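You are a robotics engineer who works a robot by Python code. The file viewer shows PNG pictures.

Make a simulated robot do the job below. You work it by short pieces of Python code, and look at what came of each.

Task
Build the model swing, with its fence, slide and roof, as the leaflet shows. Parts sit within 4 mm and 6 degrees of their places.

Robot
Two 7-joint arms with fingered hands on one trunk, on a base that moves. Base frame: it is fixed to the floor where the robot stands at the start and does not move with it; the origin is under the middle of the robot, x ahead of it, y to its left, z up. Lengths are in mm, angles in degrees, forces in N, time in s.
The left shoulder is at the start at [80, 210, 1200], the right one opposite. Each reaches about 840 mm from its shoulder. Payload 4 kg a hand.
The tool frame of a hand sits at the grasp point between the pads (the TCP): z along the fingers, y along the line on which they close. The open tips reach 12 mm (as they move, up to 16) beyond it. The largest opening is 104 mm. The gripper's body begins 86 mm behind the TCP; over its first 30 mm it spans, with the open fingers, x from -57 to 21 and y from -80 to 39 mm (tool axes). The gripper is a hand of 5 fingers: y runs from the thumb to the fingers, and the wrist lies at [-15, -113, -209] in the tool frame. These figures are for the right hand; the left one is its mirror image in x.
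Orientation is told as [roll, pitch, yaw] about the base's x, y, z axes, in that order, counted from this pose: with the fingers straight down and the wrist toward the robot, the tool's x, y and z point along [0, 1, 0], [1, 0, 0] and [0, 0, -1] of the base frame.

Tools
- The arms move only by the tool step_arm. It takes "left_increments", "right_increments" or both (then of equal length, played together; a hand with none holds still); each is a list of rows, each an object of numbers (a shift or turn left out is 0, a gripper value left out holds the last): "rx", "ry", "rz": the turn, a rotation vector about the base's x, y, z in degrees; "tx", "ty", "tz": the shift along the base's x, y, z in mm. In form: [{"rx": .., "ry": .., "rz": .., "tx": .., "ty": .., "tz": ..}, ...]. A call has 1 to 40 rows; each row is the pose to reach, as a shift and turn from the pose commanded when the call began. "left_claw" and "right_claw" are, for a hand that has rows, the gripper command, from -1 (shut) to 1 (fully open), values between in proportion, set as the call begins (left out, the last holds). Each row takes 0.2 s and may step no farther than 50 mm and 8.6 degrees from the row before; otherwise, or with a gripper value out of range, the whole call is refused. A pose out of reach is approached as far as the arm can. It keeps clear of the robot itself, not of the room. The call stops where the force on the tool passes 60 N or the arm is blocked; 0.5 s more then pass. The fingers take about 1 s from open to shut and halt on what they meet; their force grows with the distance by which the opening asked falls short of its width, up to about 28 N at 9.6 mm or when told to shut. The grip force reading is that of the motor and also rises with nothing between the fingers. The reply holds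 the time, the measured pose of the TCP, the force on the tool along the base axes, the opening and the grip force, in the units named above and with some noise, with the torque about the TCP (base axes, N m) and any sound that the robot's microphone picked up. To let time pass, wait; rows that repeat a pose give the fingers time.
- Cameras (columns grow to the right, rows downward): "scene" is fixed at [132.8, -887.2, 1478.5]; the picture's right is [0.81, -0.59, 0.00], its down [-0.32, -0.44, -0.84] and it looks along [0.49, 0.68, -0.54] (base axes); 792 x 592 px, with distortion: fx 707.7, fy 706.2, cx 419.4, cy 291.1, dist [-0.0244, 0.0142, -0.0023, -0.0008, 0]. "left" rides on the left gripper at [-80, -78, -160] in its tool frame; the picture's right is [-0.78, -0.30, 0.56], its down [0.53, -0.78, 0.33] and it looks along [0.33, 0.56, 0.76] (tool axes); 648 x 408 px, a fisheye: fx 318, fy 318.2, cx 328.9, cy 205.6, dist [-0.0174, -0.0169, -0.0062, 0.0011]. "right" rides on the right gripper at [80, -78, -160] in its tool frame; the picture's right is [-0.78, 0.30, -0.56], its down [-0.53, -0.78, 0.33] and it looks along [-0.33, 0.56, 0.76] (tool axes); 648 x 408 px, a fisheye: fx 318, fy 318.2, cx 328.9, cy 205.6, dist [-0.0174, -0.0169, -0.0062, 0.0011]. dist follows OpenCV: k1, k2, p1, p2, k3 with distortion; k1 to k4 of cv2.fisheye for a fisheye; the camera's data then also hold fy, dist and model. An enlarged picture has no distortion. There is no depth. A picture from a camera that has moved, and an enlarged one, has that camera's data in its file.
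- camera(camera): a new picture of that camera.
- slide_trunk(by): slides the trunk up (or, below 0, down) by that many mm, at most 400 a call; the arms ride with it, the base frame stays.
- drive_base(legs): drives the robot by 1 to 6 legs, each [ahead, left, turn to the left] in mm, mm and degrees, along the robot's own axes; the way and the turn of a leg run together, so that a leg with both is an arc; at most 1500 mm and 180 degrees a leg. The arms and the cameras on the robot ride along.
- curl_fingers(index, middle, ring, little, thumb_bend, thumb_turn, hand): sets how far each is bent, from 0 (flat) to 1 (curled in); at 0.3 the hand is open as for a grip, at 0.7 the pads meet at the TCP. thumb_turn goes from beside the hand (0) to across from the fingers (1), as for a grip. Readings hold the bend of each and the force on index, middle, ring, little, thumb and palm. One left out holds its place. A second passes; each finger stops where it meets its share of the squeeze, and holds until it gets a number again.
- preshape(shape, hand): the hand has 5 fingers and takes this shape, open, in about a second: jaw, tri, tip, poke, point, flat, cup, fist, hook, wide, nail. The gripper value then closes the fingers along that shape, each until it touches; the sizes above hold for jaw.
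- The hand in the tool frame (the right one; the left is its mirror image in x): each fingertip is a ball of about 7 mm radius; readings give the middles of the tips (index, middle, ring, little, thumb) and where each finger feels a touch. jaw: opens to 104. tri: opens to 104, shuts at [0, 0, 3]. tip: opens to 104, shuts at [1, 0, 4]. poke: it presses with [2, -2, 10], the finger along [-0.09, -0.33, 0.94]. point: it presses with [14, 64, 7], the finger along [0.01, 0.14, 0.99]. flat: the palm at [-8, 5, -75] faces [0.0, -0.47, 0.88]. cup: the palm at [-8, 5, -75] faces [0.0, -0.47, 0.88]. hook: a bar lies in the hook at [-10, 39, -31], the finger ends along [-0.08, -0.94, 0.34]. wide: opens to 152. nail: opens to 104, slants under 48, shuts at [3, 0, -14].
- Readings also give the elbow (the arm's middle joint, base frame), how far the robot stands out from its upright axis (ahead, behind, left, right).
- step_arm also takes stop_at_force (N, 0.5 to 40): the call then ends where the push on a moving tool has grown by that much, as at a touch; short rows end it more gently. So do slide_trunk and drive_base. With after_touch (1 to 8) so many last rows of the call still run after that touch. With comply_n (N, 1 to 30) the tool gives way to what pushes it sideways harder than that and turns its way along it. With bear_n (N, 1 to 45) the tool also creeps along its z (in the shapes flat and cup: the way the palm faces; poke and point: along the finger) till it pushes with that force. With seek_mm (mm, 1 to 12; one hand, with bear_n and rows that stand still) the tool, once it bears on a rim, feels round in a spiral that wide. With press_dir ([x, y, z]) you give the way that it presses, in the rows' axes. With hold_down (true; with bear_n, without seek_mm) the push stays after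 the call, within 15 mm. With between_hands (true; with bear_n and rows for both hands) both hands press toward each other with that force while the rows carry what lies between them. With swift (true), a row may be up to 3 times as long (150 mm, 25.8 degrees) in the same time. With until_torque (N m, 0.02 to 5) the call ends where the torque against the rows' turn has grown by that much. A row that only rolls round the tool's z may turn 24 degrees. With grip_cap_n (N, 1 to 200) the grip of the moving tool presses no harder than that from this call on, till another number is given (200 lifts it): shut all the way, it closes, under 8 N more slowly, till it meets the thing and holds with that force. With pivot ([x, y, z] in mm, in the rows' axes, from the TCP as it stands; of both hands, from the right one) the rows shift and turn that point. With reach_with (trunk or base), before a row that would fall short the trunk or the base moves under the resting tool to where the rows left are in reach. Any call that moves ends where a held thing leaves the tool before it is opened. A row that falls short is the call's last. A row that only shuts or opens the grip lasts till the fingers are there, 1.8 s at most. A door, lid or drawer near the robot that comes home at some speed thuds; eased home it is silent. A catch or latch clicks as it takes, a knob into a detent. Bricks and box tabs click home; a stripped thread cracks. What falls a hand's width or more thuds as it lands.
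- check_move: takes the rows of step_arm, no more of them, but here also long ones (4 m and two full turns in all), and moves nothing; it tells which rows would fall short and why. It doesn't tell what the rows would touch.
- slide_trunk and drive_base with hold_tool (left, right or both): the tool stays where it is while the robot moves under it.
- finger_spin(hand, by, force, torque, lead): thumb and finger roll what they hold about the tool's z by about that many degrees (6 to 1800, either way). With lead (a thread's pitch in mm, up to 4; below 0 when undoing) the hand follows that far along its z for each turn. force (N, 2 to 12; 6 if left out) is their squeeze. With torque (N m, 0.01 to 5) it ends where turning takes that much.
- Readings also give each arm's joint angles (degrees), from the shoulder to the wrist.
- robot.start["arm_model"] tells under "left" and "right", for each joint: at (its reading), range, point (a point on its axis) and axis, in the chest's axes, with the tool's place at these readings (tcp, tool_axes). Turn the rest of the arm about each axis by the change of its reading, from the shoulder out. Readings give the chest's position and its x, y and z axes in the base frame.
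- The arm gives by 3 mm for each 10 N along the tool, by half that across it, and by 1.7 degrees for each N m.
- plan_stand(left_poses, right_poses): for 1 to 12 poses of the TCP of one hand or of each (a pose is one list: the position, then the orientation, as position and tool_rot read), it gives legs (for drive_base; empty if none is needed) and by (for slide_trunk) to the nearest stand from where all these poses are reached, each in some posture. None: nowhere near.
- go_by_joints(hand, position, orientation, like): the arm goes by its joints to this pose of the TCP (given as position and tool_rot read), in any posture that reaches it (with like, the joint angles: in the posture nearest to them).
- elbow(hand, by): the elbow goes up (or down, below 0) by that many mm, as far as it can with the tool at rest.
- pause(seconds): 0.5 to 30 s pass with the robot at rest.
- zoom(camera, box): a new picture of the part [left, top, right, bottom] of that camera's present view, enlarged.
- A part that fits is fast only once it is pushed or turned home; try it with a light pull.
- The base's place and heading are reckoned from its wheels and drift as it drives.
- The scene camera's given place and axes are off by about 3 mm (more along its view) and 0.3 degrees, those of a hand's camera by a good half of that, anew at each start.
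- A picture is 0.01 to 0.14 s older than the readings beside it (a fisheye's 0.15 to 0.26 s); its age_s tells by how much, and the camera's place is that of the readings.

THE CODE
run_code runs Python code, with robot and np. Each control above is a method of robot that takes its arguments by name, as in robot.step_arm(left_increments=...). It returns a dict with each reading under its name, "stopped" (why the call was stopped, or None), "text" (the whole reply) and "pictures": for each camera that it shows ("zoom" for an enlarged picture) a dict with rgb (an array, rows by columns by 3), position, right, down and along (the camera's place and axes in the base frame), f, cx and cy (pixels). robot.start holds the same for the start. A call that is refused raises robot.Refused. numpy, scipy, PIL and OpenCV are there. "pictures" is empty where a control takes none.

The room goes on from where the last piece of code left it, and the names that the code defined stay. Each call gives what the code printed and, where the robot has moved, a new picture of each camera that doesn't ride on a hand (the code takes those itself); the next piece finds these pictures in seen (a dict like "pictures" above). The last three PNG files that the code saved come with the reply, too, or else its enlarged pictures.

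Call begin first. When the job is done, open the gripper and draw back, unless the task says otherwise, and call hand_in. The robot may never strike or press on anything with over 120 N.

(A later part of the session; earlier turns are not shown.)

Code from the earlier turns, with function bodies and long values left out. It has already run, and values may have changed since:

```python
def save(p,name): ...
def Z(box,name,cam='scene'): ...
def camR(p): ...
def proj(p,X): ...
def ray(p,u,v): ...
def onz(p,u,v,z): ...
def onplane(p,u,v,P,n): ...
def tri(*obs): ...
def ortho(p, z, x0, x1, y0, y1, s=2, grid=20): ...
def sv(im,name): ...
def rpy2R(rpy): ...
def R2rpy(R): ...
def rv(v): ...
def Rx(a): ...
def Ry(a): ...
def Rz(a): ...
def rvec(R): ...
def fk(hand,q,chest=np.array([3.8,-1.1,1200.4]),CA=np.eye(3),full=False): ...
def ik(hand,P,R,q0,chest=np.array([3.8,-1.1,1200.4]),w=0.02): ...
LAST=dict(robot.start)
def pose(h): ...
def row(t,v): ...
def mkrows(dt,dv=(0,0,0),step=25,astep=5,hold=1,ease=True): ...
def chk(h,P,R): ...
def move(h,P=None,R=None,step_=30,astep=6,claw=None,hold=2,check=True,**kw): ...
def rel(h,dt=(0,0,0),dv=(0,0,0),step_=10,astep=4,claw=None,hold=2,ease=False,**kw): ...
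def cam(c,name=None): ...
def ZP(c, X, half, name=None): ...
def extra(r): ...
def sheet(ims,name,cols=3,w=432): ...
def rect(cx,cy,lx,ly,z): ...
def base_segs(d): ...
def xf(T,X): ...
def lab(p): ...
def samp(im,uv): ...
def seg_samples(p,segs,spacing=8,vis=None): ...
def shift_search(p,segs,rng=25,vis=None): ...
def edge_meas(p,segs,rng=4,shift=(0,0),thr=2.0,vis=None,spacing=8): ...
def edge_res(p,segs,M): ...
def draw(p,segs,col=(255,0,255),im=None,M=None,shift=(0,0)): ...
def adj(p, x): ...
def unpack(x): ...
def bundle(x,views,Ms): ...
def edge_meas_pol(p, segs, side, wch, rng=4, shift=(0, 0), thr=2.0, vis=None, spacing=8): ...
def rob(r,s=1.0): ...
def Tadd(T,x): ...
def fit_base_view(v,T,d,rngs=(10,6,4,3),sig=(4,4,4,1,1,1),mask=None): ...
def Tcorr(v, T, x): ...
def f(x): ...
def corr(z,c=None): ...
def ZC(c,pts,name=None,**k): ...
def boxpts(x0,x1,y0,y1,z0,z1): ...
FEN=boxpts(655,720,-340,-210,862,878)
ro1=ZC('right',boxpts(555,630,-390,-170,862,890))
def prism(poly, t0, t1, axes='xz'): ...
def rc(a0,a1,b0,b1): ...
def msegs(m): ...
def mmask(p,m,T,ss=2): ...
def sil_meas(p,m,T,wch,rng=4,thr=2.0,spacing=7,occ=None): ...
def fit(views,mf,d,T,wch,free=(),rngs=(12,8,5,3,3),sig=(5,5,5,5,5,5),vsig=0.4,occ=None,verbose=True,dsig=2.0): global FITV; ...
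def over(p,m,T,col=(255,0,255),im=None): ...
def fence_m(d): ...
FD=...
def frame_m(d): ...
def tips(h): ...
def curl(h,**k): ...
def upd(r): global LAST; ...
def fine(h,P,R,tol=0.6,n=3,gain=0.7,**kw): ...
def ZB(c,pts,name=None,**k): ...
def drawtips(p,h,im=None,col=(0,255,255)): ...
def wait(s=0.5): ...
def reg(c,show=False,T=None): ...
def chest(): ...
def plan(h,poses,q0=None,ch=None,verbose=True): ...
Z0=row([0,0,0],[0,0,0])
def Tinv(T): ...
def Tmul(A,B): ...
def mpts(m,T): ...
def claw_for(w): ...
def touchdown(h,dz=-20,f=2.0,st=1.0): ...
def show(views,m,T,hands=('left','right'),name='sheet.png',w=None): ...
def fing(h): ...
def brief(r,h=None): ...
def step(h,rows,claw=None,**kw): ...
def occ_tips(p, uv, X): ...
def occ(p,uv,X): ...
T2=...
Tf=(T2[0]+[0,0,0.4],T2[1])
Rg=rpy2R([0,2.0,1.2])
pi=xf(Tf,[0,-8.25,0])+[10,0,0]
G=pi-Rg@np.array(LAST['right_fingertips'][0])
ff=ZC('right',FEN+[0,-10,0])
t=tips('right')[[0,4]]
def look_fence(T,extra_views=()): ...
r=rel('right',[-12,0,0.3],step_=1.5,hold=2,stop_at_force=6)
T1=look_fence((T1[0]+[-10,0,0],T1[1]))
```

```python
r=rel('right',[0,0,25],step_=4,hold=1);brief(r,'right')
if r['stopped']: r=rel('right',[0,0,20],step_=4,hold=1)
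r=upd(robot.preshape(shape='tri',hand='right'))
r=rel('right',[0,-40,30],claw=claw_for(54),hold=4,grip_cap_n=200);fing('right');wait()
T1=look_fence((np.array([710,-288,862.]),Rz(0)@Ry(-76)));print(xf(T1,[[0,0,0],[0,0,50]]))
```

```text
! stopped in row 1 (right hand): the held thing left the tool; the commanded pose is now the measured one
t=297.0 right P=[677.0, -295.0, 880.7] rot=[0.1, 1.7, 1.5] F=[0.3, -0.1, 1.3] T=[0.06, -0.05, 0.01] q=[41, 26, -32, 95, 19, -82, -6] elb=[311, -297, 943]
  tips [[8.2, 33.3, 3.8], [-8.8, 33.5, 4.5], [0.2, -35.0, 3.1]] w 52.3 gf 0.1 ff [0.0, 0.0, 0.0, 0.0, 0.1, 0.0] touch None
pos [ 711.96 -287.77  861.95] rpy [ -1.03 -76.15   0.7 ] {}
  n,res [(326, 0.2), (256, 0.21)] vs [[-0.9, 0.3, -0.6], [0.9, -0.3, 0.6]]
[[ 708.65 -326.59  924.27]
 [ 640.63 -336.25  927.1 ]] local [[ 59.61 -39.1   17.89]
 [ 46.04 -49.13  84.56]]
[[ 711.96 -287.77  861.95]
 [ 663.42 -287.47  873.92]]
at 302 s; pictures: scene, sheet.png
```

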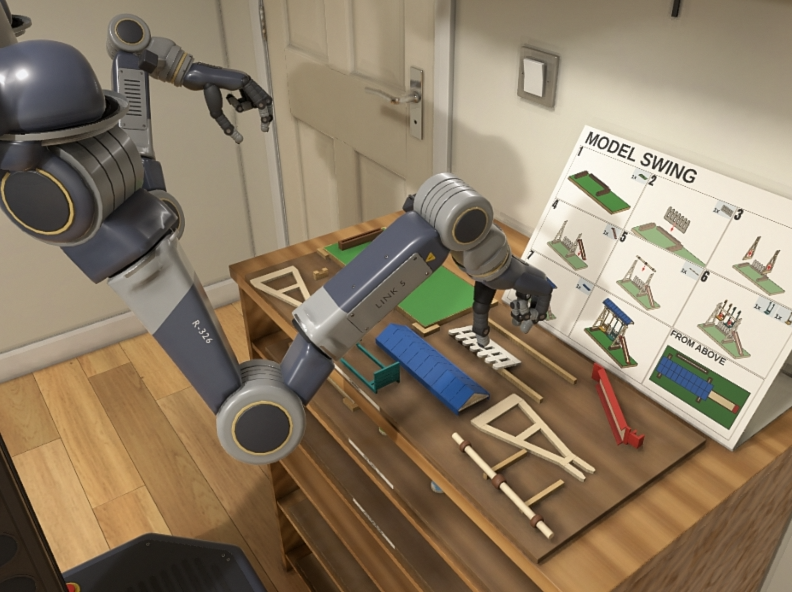

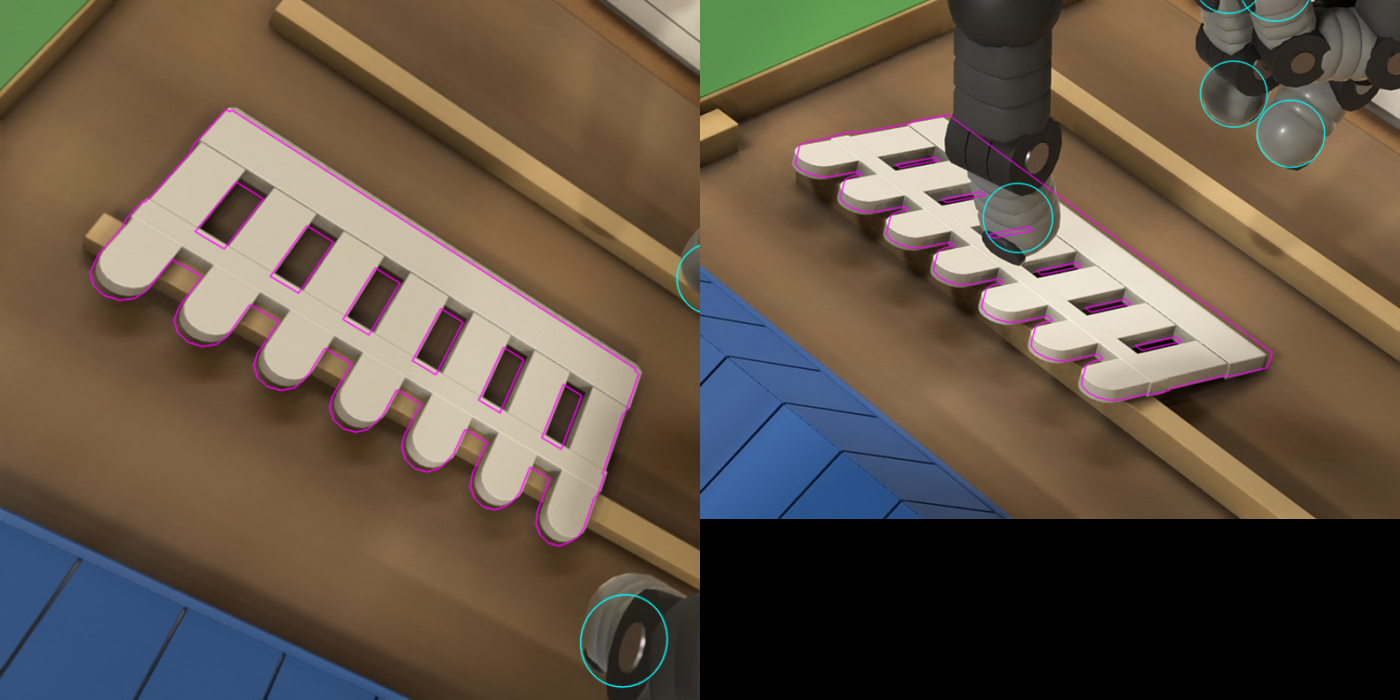

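```python
def touchdown(h,dz=-20,f=2.0,st=1.0,dirv=None,fmin=0.6):
    # goes on after stops that were only noise
    u=np.array([0,0,1.]) if dirv is None else np.asarray(dirv,float)
    p0=pose(h)[0];f0=np.array(wait()[h+'_mean force'])
    for i in range(6):
        left=dz-(pose(h)[0]-p0)@u
        if abs(left)<0.7 or left*dz<0: break
        r=step(h,mkrows(u*left,(0,0,0),st,4,1,False),stop_at_force=f)
        if not r['stopped']: break
        r=wait();df=np.array(r[h+'_mean force'])-f0
        if np.linalg.norm(df)>fmin or (not HOLD.get(h) and max(r[h+'_finger forces'])>0.25): break
    print('  touchdown moved',(pose(h)[0]-p0).round(1),'dF',(np.array(wait()[h+'_mean force'])-f0).round(2))
    return LAST
HOLD={}
def extra(r):
    for l in r['text'].split('\n'):
        if not l.startswith(('time_s','left_','right_','trunk travel','robot x','stands out','chest ','left joints allow','right joints allow')): print('  !',l[:60] if 'changed by as much' in l else l)
Tf=(T1[0]+[-0.5,0,0.4],T1[1])
Rg=rpy2R([0,1.0,0.0]);tl=np.array(LAST['right_fingertips'])
pi=xf(Tf,[0,0,0])+[9.5,0,0];pi[2]=869.3
G=pi-Rg@((tl[0]+tl[1])/2);print(G)
move('right',G+[0,0,30],Rg);move('right',G+[0,0,10],Rg,step_=10);wait();fine('right',G+[0,0,10],Rg)
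r=touchdown('right',-14,2.0);brief(r,'right');fing('right');print(tips('right')[[0,1,4]])
```

```text
[ 687.64 -287.47  874.03]
  at [ 687.2 -287.5  884. ] [-0.2  0.9 -0. ] err [-0.44 -0.03 -0.03]
  ! stopped in row 13 (right hand): the force on the tool change
  ! stopped in row 3 (right hand): the force on the tool changed
  touchdown moved [ -0.1   1.7 -10. ] dF [ 0.66 -0.46  1.28]
t=312.1 right P=[687.0, -285.8, 874.0] rot=[-0.2, 0.8, 0.1] F=[0.29, 0.02, 1.33] T=[0.02, -0.07, 0.03] q=[38, 26, -31, 93, 16, -79, -3] elb=[313, -288, 940]
  tips [[8.9, 33.5, 3.7], [-8.0, 33.6, 2.7], [0.2, -35.0, 3.1]] w 54.0 gf 0.1 ff [1.3, 0.0, 0.0, 0.1, 0.1, 0.1] touch [[12.9, 36.1, 13.1], None, None, None, None]
[[ 720.43 -276.85  869.8 ]
 [ 720.57 -293.75  870.86]
 [ 651.96 -285.67  871.39]]
at 312 s; pictures: scene
```

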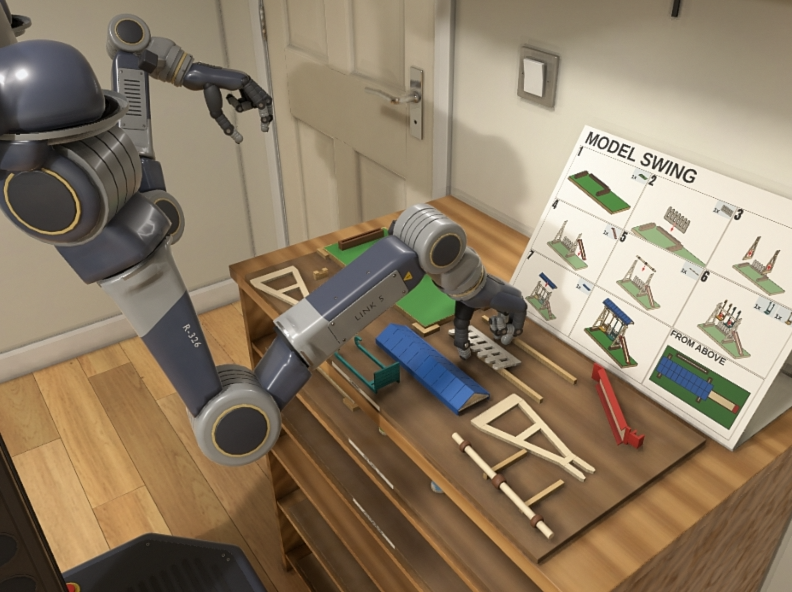

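```python
r=rel('right',[-10,0,0.2],step_=1.5,hold=2,stop_at_force=5);brief(r,'right');fing('right');wait()
T1=look_fence((Tf[0]+[-4,0,0],Tf[1]));print(xf(T1,[[0,0,0],[0,0,50]]))
```

```text
t=314.4 right P=[678.1, -286.3, 872.8] rot=[-0.2, 0.9, 0.0] F=[-0.18, -0.03, 0.37] T=[0.01, 0.0, -0.02] q=[39, 24, -31, 95, 16, -80, -4] elb=[302, -288, 938]
  tips [[8.9, 33.5, 3.7], [-8.0, 33.6, 2.7], [0.2, -35.0, 3.1]] w 53.9 gf 0.0 ff [0.3, 0.1, 0.0, 0.0, 0.0, 0.0] touch None
pos [ 707.53 -287.46  861.85] rpy [ -0.25 -74.06   0.81] {}
  n,res [(200, 0.26), (202, 0.18)] vs [[-0.5, 0.0, -0.5], [0.5, -0.0, 0.5]]
[[ 712.34 -278.51  868.64]
 [ 643.16 -286.11  870.35]] local [[ 7.88  8.89 -2.84]
 [-9.5   1.98 64.22]]
[[ 707.53 -287.46  861.85]
 [ 659.46 -287.92  875.58]]
at 315 s; pictures: scene, sheet.png
```

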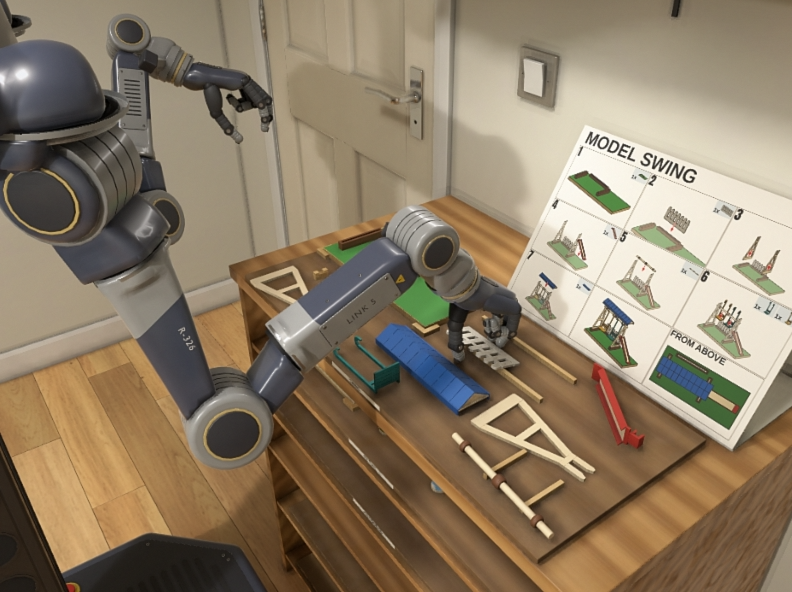

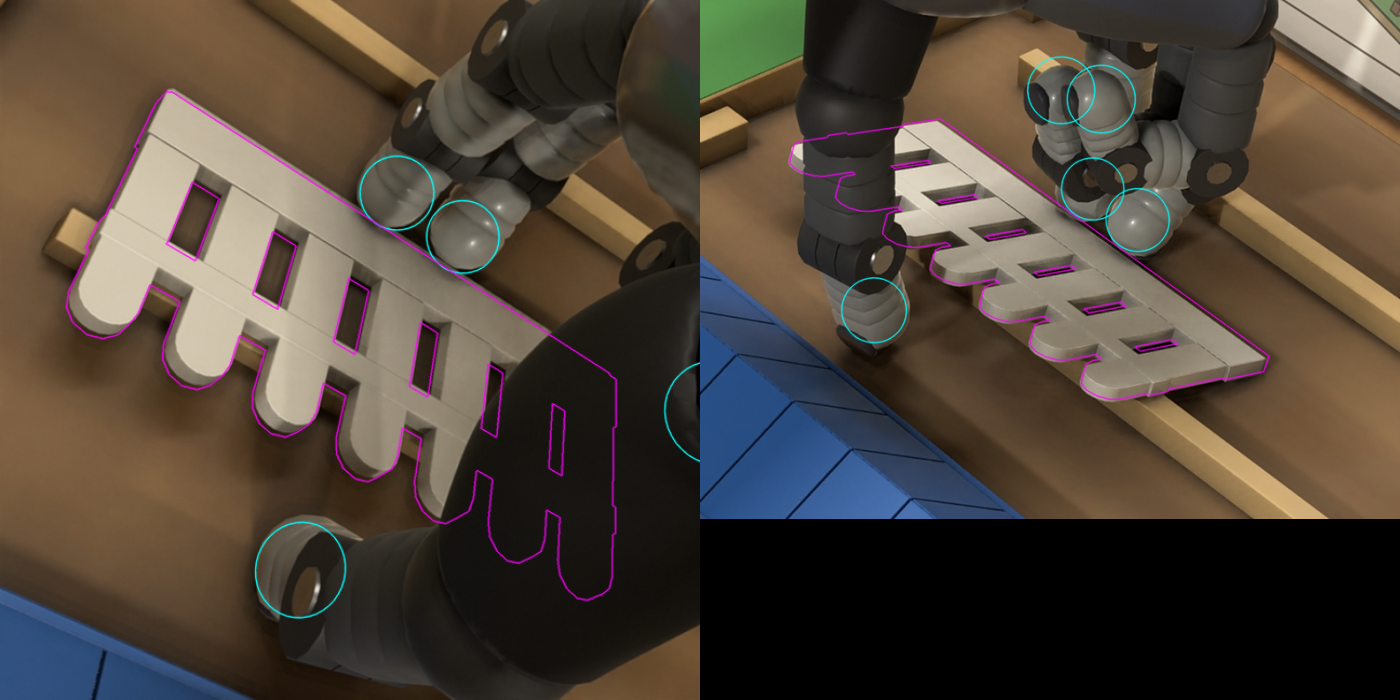

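```python
r=rel('right',[-6.5,0,0.3],step_=1.5,hold=2,stop_at_force=5);brief(r,'right');fing('right');wait()
T1=look_fence((T1[0]+[-6,0,0],Ry(3)@T1[1]));print(xf(T1,[[0,0,0],[0,0,50]]))
print(onz(ro1,0,0,0)); sv(ortho(ro1,871,560,690,-390,-170,4,10),'o1.png')
```

```text
t=316.4 right P=[670.4, -285.4, 873.8] rot=[-0.2, 0.9, 0.0] F=[0.37, -0.4, 0.31] T=[0.0, -0.05, -0.02] q=[40, 23, -31, 97, 16, -80, -4] elb=[297, -284, 935]
  tips [[7.8, 34.2, 3.7], [-8.0, 33.6, 2.7], [0.2, -35.0, 3.1]] w 54.1 gf 0.0 ff [0.3, 0.1, 0.0, 0.0, 0.0, 0.0] touch [[8.1, 30.3, 9.5], None, None, None, None]
pos [ 702.75 -287.13  862.21] rpy [ -0.43 -71.47   0.95] {}
  n,res [(201, 0.27), (144, 0.3)] vs [[-0.7, -0.0, -0.7], [0.7, 0.0, 0.7]]
[[ 704.54 -277.71  869.54]
 [ 635.36 -285.31  871.25]] local [[  7.56   9.38   0.56]
 [-12.84   2.44  66.76]]
[[ 702.75 -287.13  862.21]
 [ 655.35 -287.54  878.1 ]]
[448.15 418.16   0.  ]
at 317 s; pictures: scene, sheet.png, o1.png
```

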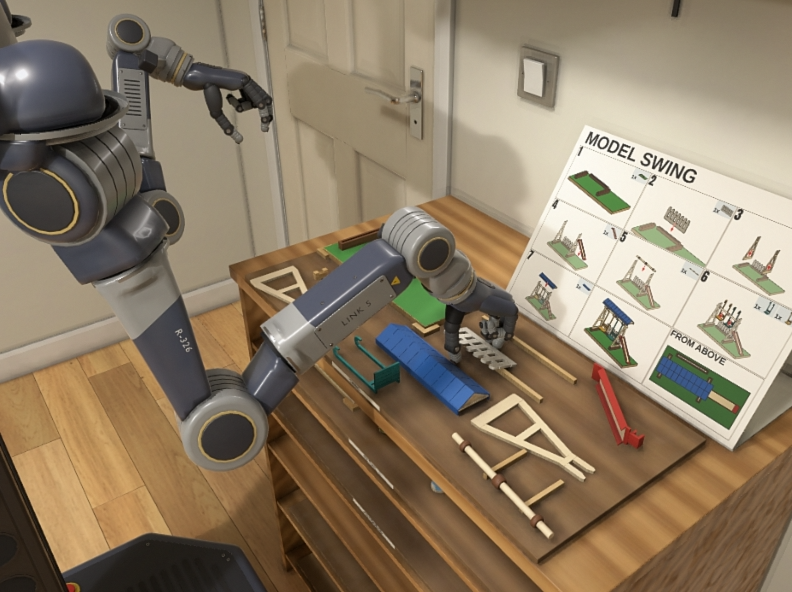

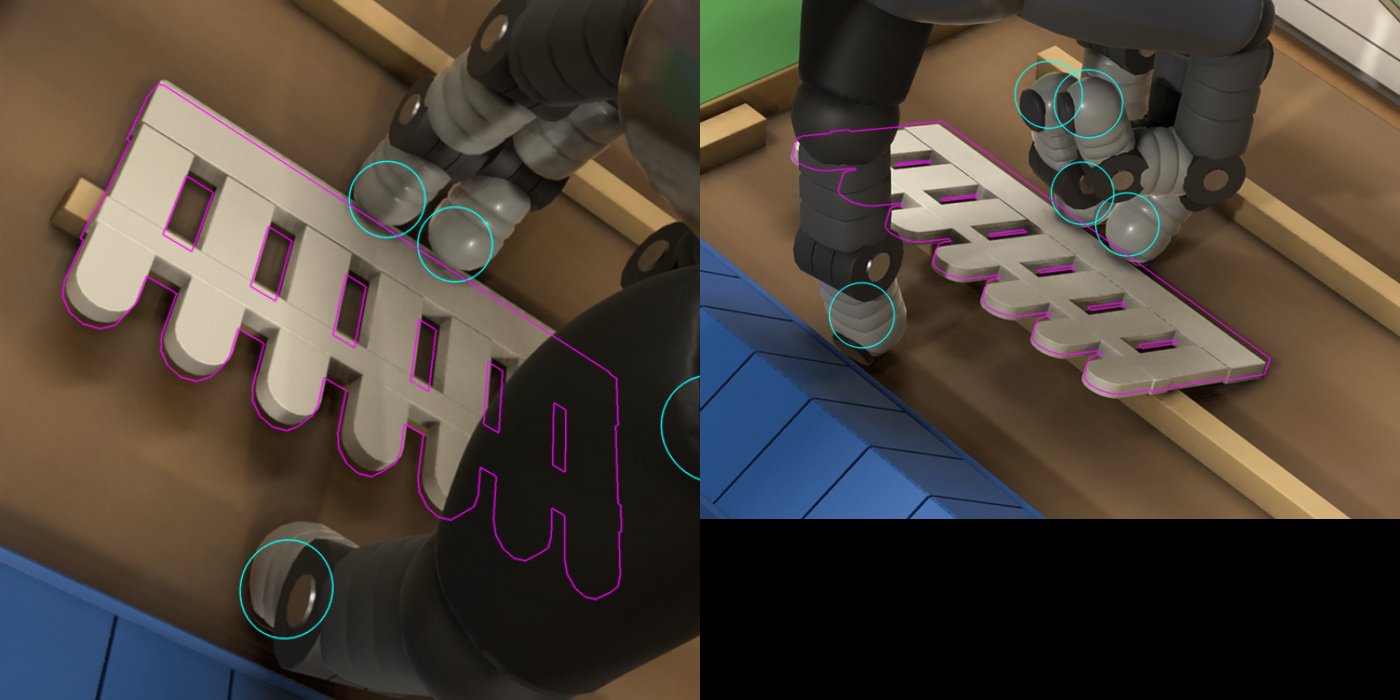

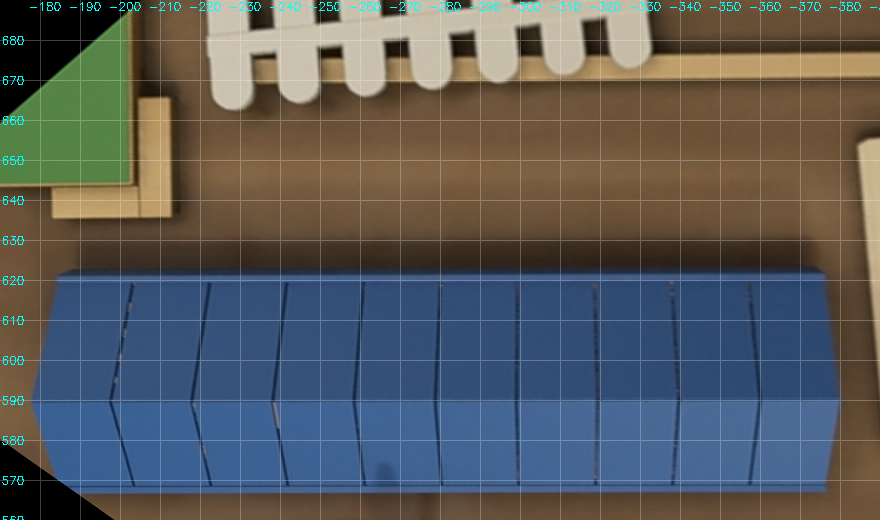

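```python
r=rel('right',[-2.5,0,0],step_=1.0,hold=2,stop_at_force=5);brief(r,'right')
r=rel('right',[4,0,2],step_=1.5,hold=1)
r=rel('right',[0,0,45],step_=6,hold=1)
Rg=rpy2R([0,-28,0])
move('right',[665,-310,935],Rg,claw=claw_for(24));wait();brief(LAST,'right');fing('right')
T1=look_fence((T1[0]+[-2,0,0],Ry(2)@T1[1]));print(xf(T1,[[0,0,0],[0,0,50]]))
```

```text
t=318.1 right P=[668.8, -285.9, 874.1] rot=[-0.2, 0.9, 0.0] F=[0.14, 0.19, 0.86] T=[0.01, -0.04, 0.04] q=[40, 23, -31, 97, 16, -80, -5] elb=[297, -281, 935]
t=323.6 right P=[665.0, -310.0, 933.9] rot=[0.3, -27.8, 0.1] F=[-0.01, -0.23, 0.09] T=[0.01, -0.02, -0.01] q=[49, 5, -25, 111, 28, -56, -26] elb=[227, -220, 914]
  tips [[9.9, 19.2, 3.8], [-9.2, 18.6, 3.4], [0.5, -20.4, 3.0]] w 24.5 gf 0.1 ff [0.0, 0.0, 0.0, 0.0, 0.1, 0.0] touch None
pos [ 699.75 -287.1   862.07] rpy [  0.08 -68.98   0.53] {}
  n,res [(213, 0.18), (122, 0.42)] vs [[-0.6, -0.1, -0.8], [0.6, 0.1, 0.8]]
[[ 683.71 -300.05  939.54]
 [ 648.35 -309.51  921.73]] local [[ 66.52 -12.73  42.89]
 [ 37.18 -21.84  69.61]]
[[ 699.75 -287.1   862.07]
 [ 653.08 -287.61  880.01]]
at 324 s; pictures: scene, sheet.png
```

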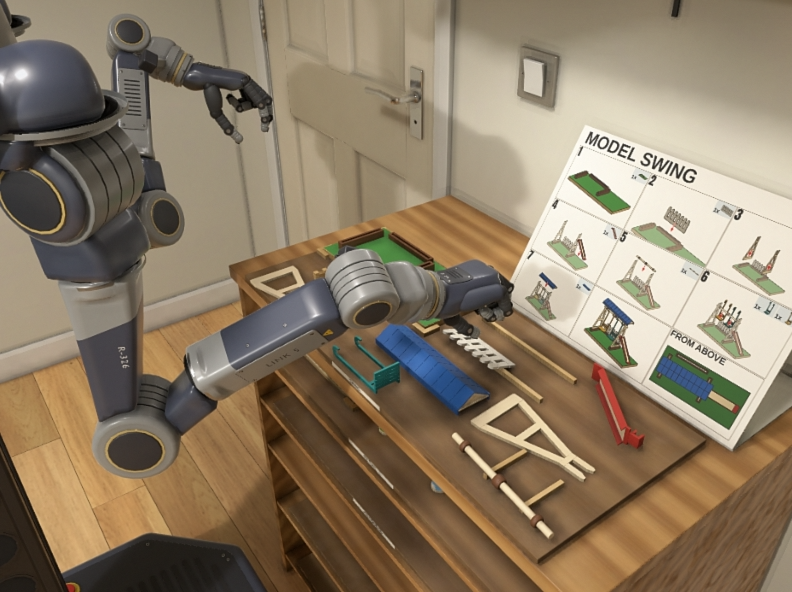

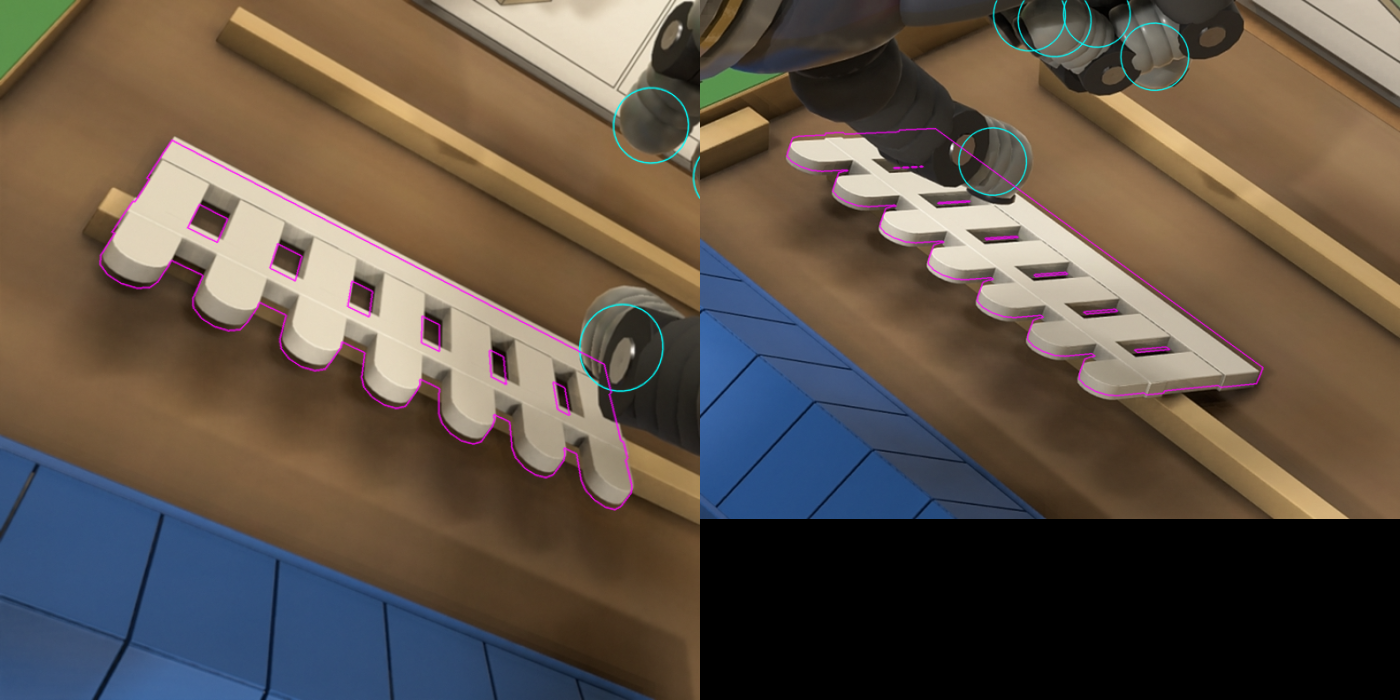

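```python
Tf=(T1[0]+[0.6,0.1,0.8],T1[1]);Rg=rpy2R([0,-28,0.6])
th=np.array([0.3,-20.4,3.0])
def tcp_for_thumb(X): return np.asarray(X,float)-Rg@th
y0=xf(Tf,[0,-8.25,45])[1]
move('right',tcp_for_thumb([644,y0,895]),Rg,step_=10);wait();fine('right',tcp_for_thumb([644,y0,895]),Rg);brief(LAST,'right')
r=touchdown('right',-26,1.8,st=1.5);brief(r,'right');fing('right');print(tips('right')[[0,1,4]])
T1=look_fence(T1)
```

```text
at [ 660.7 -295.8  907.8] [ -0.1 -28.1   0.6] err [0.09 0.03 0.57]
t=327.2 right P=[660.7, -295.8, 907.8] rot=[-0.1, -28.1, 0.6] F=[0.07, -0.11, -0.17] T=[0.01, -0.04, -0.03] q=[48, 0, -25, 110, 29, -51, -30] elb=[209, -200, 918]
  touchdown moved [  0.1  -1.6 -26. ] dF [-0.41 -1.06  1.56]
t=332.5 right P=[660.6, -297.1, 882.2] rot=[-0.1, -28.0, 0.6] F=[-0.69, -0.64, 1.75] T=[-0.01, 0.08, -0.02] q=[48, -2, -24, 106, 31, -47, -35] elb=[199, -193, 918]
  tips [[9.9, 19.2, 3.8], [-9.2, 18.6, 3.4], [0.0, -19.3, 3.3]] w 23.2 gf 0.1 ff [0.0, 0.0, 0.0, 0.1, 2.5, 0.1] touch [None, None, None, None, [3.0, -21.9, 12.1]]
[[ 679.24 -287.01  887.84]
 [ 678.71 -306.12  887.94]
 [ 645.11 -297.27  870.23]]
pos [ 699.12 -288.25  863.08] rpy [ -0.1  -69.08   0.53] {}
  n,res [(89, 0.38), (78, 0.42)] vs [[-0.7, 0.0, -0.7], [0.7, -0.0, 0.7]]
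[[ 679.24 -287.01  887.84]
 [ 645.11 -297.27  870.23]] local [[ 16.04   1.38  27.4 ]
 [-12.64  -8.61  53.06]]
at 333 s; pictures: scene, sheet.png
```

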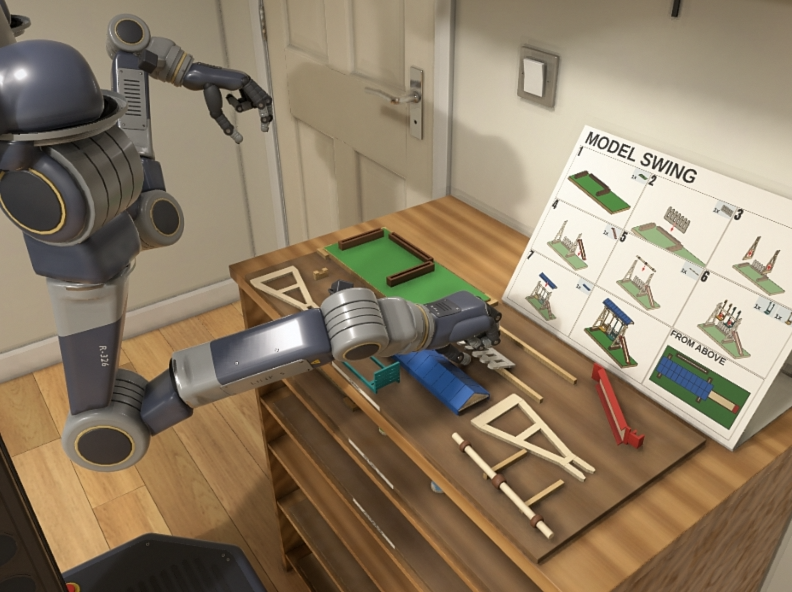

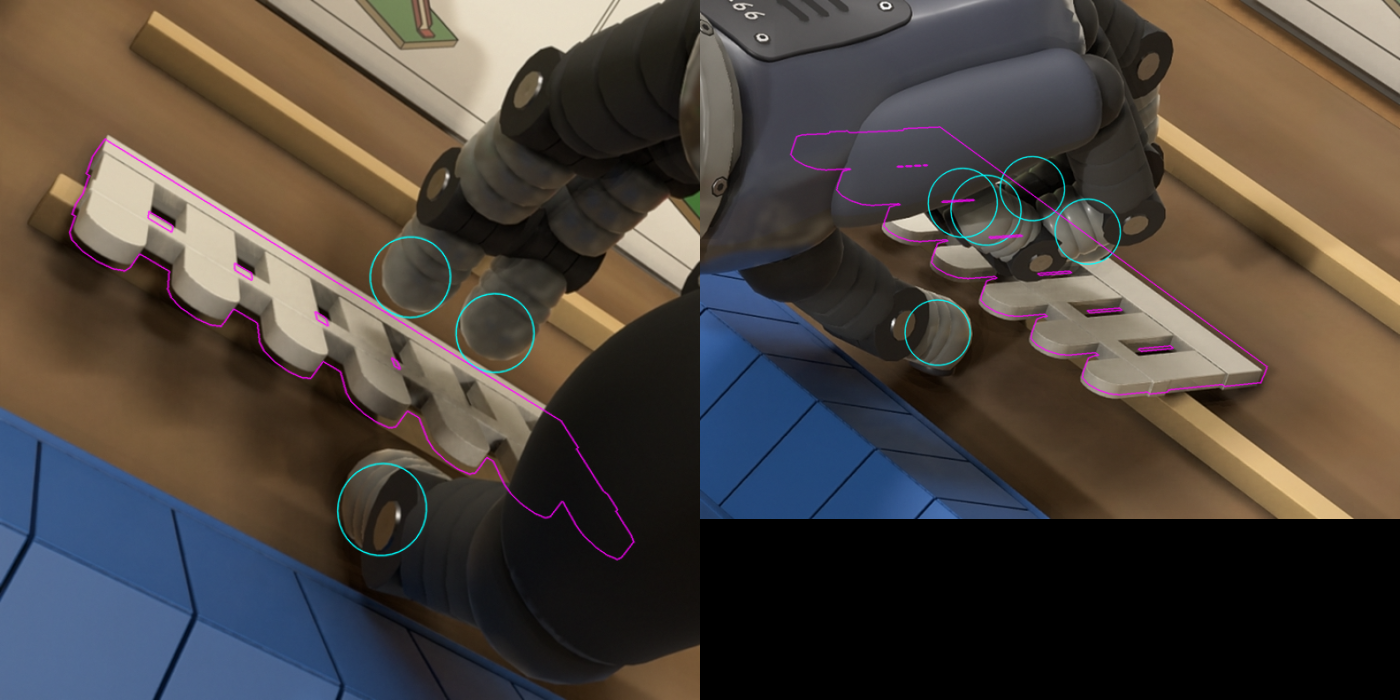

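```python
B=np.array([700.2,y0,862.9])
def ballc(phi,h,n=-9.0):
    a=np.radians(phi);return B+h*np.array([-np.cos(a),0,np.sin(a)])+n*np.array([np.sin(a),0,np.cos(a)])
t0=tips('right')[4];t0[1]=y0
path=[t0+[0,0,0.7],t0+[3,0,0.9],t0+[6,0,1.0],t0+[8.5,0,1.0]]+[ballc(p,45-(p-21)/8) for p in np.arange(24,43,3)]
print(np.array(path))
r=step('right',[row(q-t0,[0,0,0]) for q in path]+[row(path[-1]-t0,[0,0,0])]*2);brief(r,'right');fing('right');wait()
T1=look_fence((np.array([700,-287.5,862.5]),Rz(0.6)@Ry(-48)));print(xf(T1,[[0,0,0],[0,0,50]]))
```

```text
[[ 645.11 -295.7   870.93]
 [ 648.11 -295.7   871.13]
 [ 651.11 -295.7   871.23]
 [ 653.61 -295.7   871.23]
 [ 655.77 -295.7   872.83]
 [ 656.69 -295.7   874.97]
 [ 657.7  -295.7   877.04]
 [ 658.82 -295.7   879.04]
 [ 660.02 -295.7   880.97]
 [ 661.31 -295.7   882.81]
 [ 662.69 -295.7   884.57]]
t=335.3 right P=[678.9, -297.0, 895.6] rot=[-0.1, -28.1, 0.7] F=[-0.05, 0.04, -0.1] T=[-0.01, -0.01, 0.04] q=[47, 2, -25, 105, 28, -47, -29] elb=[218, -217, 919]
  tips [[9.9, 19.2, 3.8], [-9.2, 18.6, 3.4], [0.1, -21.0, 2.5]] w 23.6 gf 0.0 ff [0.0, 0.0, 0.0, 0.0, 0.1, 0.0] touch None
pos [ 697.07 -290.14  863.79] rpy [ -7.88 -46.21   1.12] {}
  n,res [(47, 0.46), (19, 0.49)] vs [[-0.3, 0.0, -0.3], [0.3, 0.0, 0.3]]
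[[ 697.51 -286.98  901.18]
 [ 661.55 -297.22  883.4 ]] local [[ 27.34  -0.37  25.7 ]
 [-10.51 -11.71  38.06]]
[[ 697.07 -290.14  863.79]
 [ 661.19 -283.98  898.06]]
at 336 s; pictures: scene, sheet.png
```

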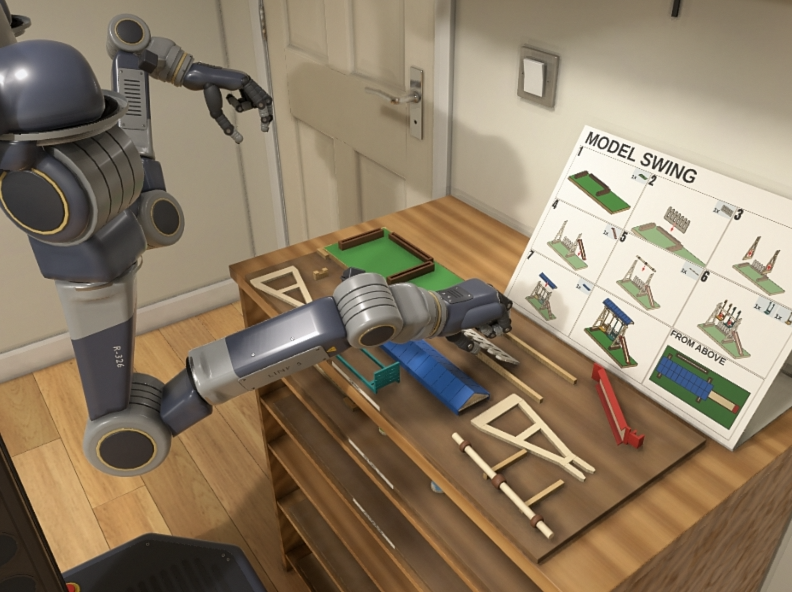

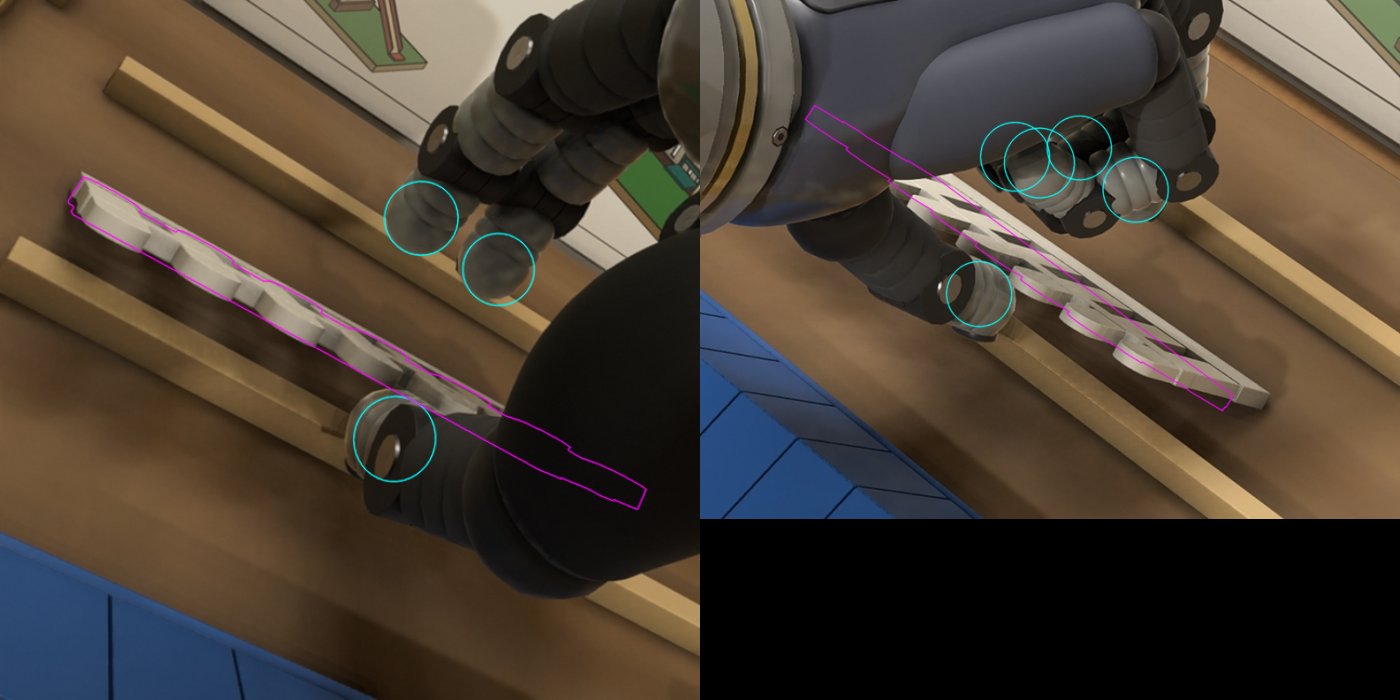

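```python
def camtool(h):
    # camera axes (columns right, down, along) and place in the tool frame
    s=1 if h=='right' else -1
    C=np.array([[-0.78,0.30*s,-0.56*s],[-0.53*s,-0.78,0.33],[-0.33*s,0.56,0.76]]).T
    if h=='left': C=np.array([[-0.78,-0.30,0.56],[0.53,-0.78,0.33],[0.33,0.56,0.76]]).T
    return np.array([80*s,-78,-160.]),C
def viewinfo(h,P,R,X):
    c,C=camtool(h);o=np.asarray(P)+R@c;d=(np.asarray(X)-o)@R@C;th=np.arctan2(np.hypot(d[0],d[1]),d[2]);r=318*th/np.hypot(d[0],d[1])
    return o.round(),np.linalg.norm(d).round(),(329+r*d[0]).round(),(206+r*d[1]).round()
P=np.array([720,-30,960.]);R=rpy2R([-30,0,-20]);print(viewinfo('left',P,R,[680,-280,880]));plan('left',[(P,R)])
move('left',P+[-20,60,40],R);move('left',P,R);wait();brief(LAST,'left')
m=fence_m(FD);T0=(np.array([705,-287.5,862.3]),Rz(0.6)@Ry(-52))
vs_=[ZC(c,mpts(m,T0),pad=15) for c in ('right','scene','left')]
T1,_=fit(vs_,fence_m,FD,T0,[0,0,1],rngs=(25,15,8,5,3,3),sig=(5,3,0.7,1,8,4),vsig=0.5,occ=occ)
t=tips('right')[[0,1,4]];print(t,'local',(t-T1[0])@T1[1]);show(vs_,m,T1)
```

```text
(array([ 650.,    7., 1139.]), np.float64(388.0), np.float64(536.0), np.float64(178.0))
left [720. -30. 960.] err 0.0 path 0.0 q [-28.  43.  25.  77.  17. -85.  -2.] margin 30.0 elbow [392. 115. 986.] wrist [ 654.  119. 1134.]
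t=340.9 left P=[720.0, -29.9, 958.3] rot=[-30.3, 0.3, -20.0] F=[-0.33, 0.12, -0.02] T=[-0.04, 0.0, 0.0] q=[-24, 42, 19, 77, 20, -84, 0] elb=[394, 129, 983]
pos [ 707.4  -286.83  861.61] rpy [  0.12 -56.09   2.82] {}
  n,res [(66, 0.31), (61, 0.22), (144, 0.37)] vs [[-0.3, -0.1, -0.4], [0.3, -0.1, 0.3], [-0.1, 0.2, 0.5]]
[[ 697.72 -287.4   901.19]
 [ 697.2  -306.51  901.26]
 [ 661.75 -297.58  883.4 ]] local [[ 27.44  -0.04  30.12]
 [ 26.69 -19.09  31.41]
 [ -7.64  -8.39  50.45]]
at 341 s; pictures: scene, sheet.png
```

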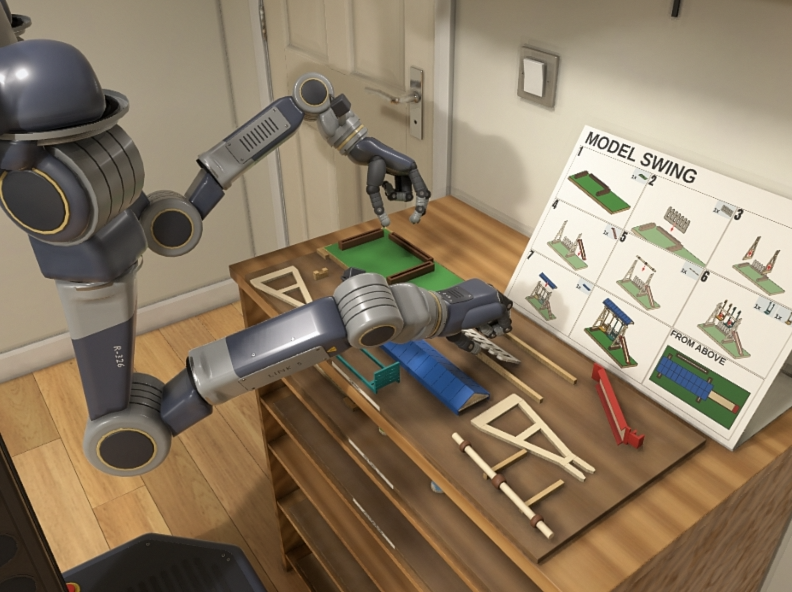

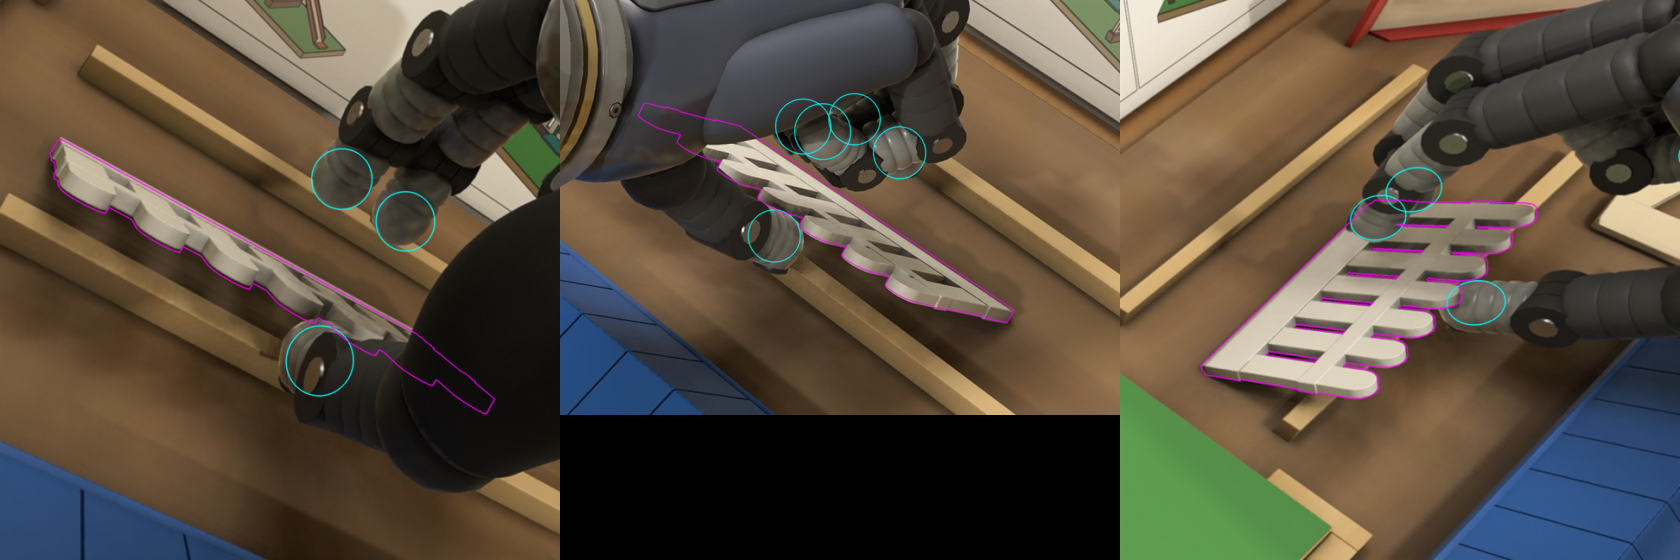

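```python
t0=tips('right')[4];B=np.array([T1[0][0]+0.3,t0[1],862.2])
path=[ballc(p,50.3-(p-34)*0.2,-7.7-(p-34)*0.04) for p in np.arange(34,61,2)]
path=np.array(path)-path[0];print(path[-1])
r=step('right',[row(q,[0,0,0]) for q in path[1:]]+[row(path[-1],[0,0,0])]*2);brief(r,'right');fing('right');wait()
def look3(T0,mf=fence_m,d=None,wch=(0,0,1),cams=('right','scene','left'),h='right',sig=(5,3,0.7,1,8,4),rngs=(25,15,8,5,3,3),pad=15,pts=None,vsig=0.5):
    d=d or FD;m=mf(d);vs_=[ZC(c,mpts(m,T0) if pts is None else xf(T0,pts),pad=pad) for c in cams]
    T1,_=fit(vs_,mf,d,T0,wch,rngs=rngs,sig=sig,vsig=vsig,occ=occ)
    t=tips(h)[[0,1,4]];print('  tips local',((t-T1[0])@T1[1]).round(1).tolist());show(vs_,m,T1)
    global LV;LV=vs_
    return T1
T1=look3((T1[0]+[2,0,0],Rz(2.8)@Ry(-32)))
```

```text
[15.89  0.   12.94]
t=344.0 right P=[693.6, -297.8, 907.9] rot=[0.0, -28.1, 0.7] F=[0.11, -0.1, 0.1] T=[0.02, 0.0, 0.0] q=[45, 7, -26, 104, 26, -48, -24] elb=[230, -229, 919]
  tips [[9.9, 19.2, 3.8], [-9.2, 18.6, 3.4], [0.1, -21.0, 2.5]] w 23.6 gf 0.1 ff [0.0, 0.0, 0.0, 0.0, 0.0, 0.0] touch None
pos [ 716.89 -285.75  861.46] rpy [  0.09 -41.33   4.54] {}
  n,res [(58, 0.39), (64, 0.28), (118, 0.31)] vs [[-0.7, -0.4, -0.6], [0.3, 0.1, 0.4], [0.3, 0.3, 0.3]]
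  tips local [[30.7, -1.6, 42.3], [29.2, -20.6, 43.7], [-8.6, -8.9, 53.2]]
at 345 s; pictures: scene, sheet.png
```

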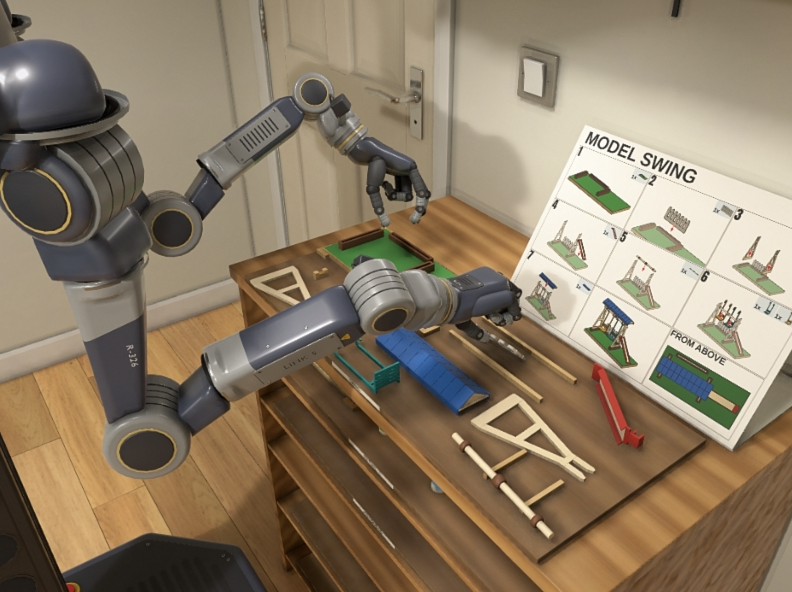

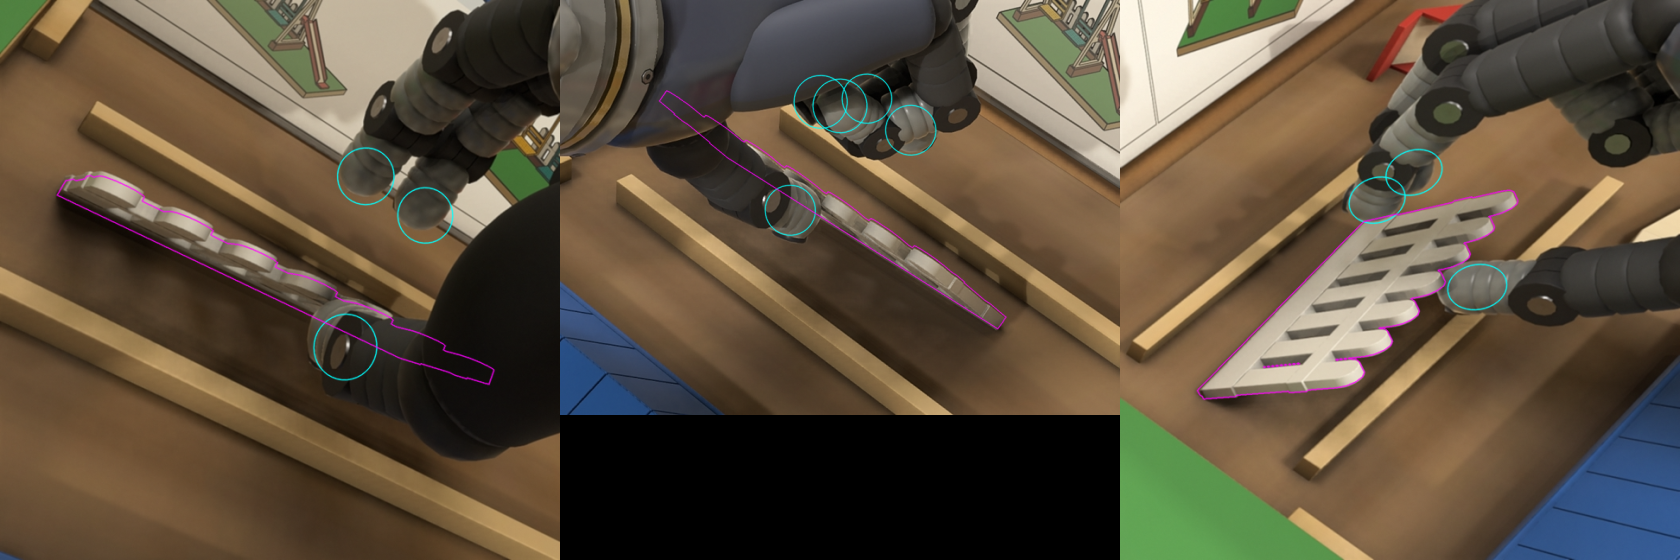

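```python
r=rel('right',[19,0,-2],step_=1.5,hold=2,stop_at_force=4);brief(r,'right');fing('right');wait()
T1=look3((np.array([730.5,-286,861.7]),Rz(1.0)@Ry(-38)))
```

```text
t=348.8 right P=[714.4, -295.8, 906.0] rot=[0.0, -28.1, 0.7] F=[0.17, 0.14, -0.17] T=[0.02, 0.04, -0.02] q=[43, 10, -27, 100, 25, -47, -21] elb=[246, -242, 923]
  tips [[9.9, 19.2, 3.8], [-9.2, 18.6, 3.4], [0.1, -21.0, 2.5]] w 23.6 gf 0.1 ff [0.0, 0.0, 0.1, 0.1, 0.0, 0.0] touch None
pos [ 730.98 -285.13  861.55] rpy [  0.26 -38.04   0.14] {}
  n,res [(7, 0.91), (16, 1.46), (43, 0.74)] vs [[-0.0, -0.0, 0.0], [0.1, -0.0, 0.1], [-0.1, 0.0, -0.1]]
  tips local [[32.4, -0.4, 38.2], [32.0, -19.5, 38.7], [-6.9, -10.4, 46.4]]
at 349 s; pictures: scene, sheet.png
```

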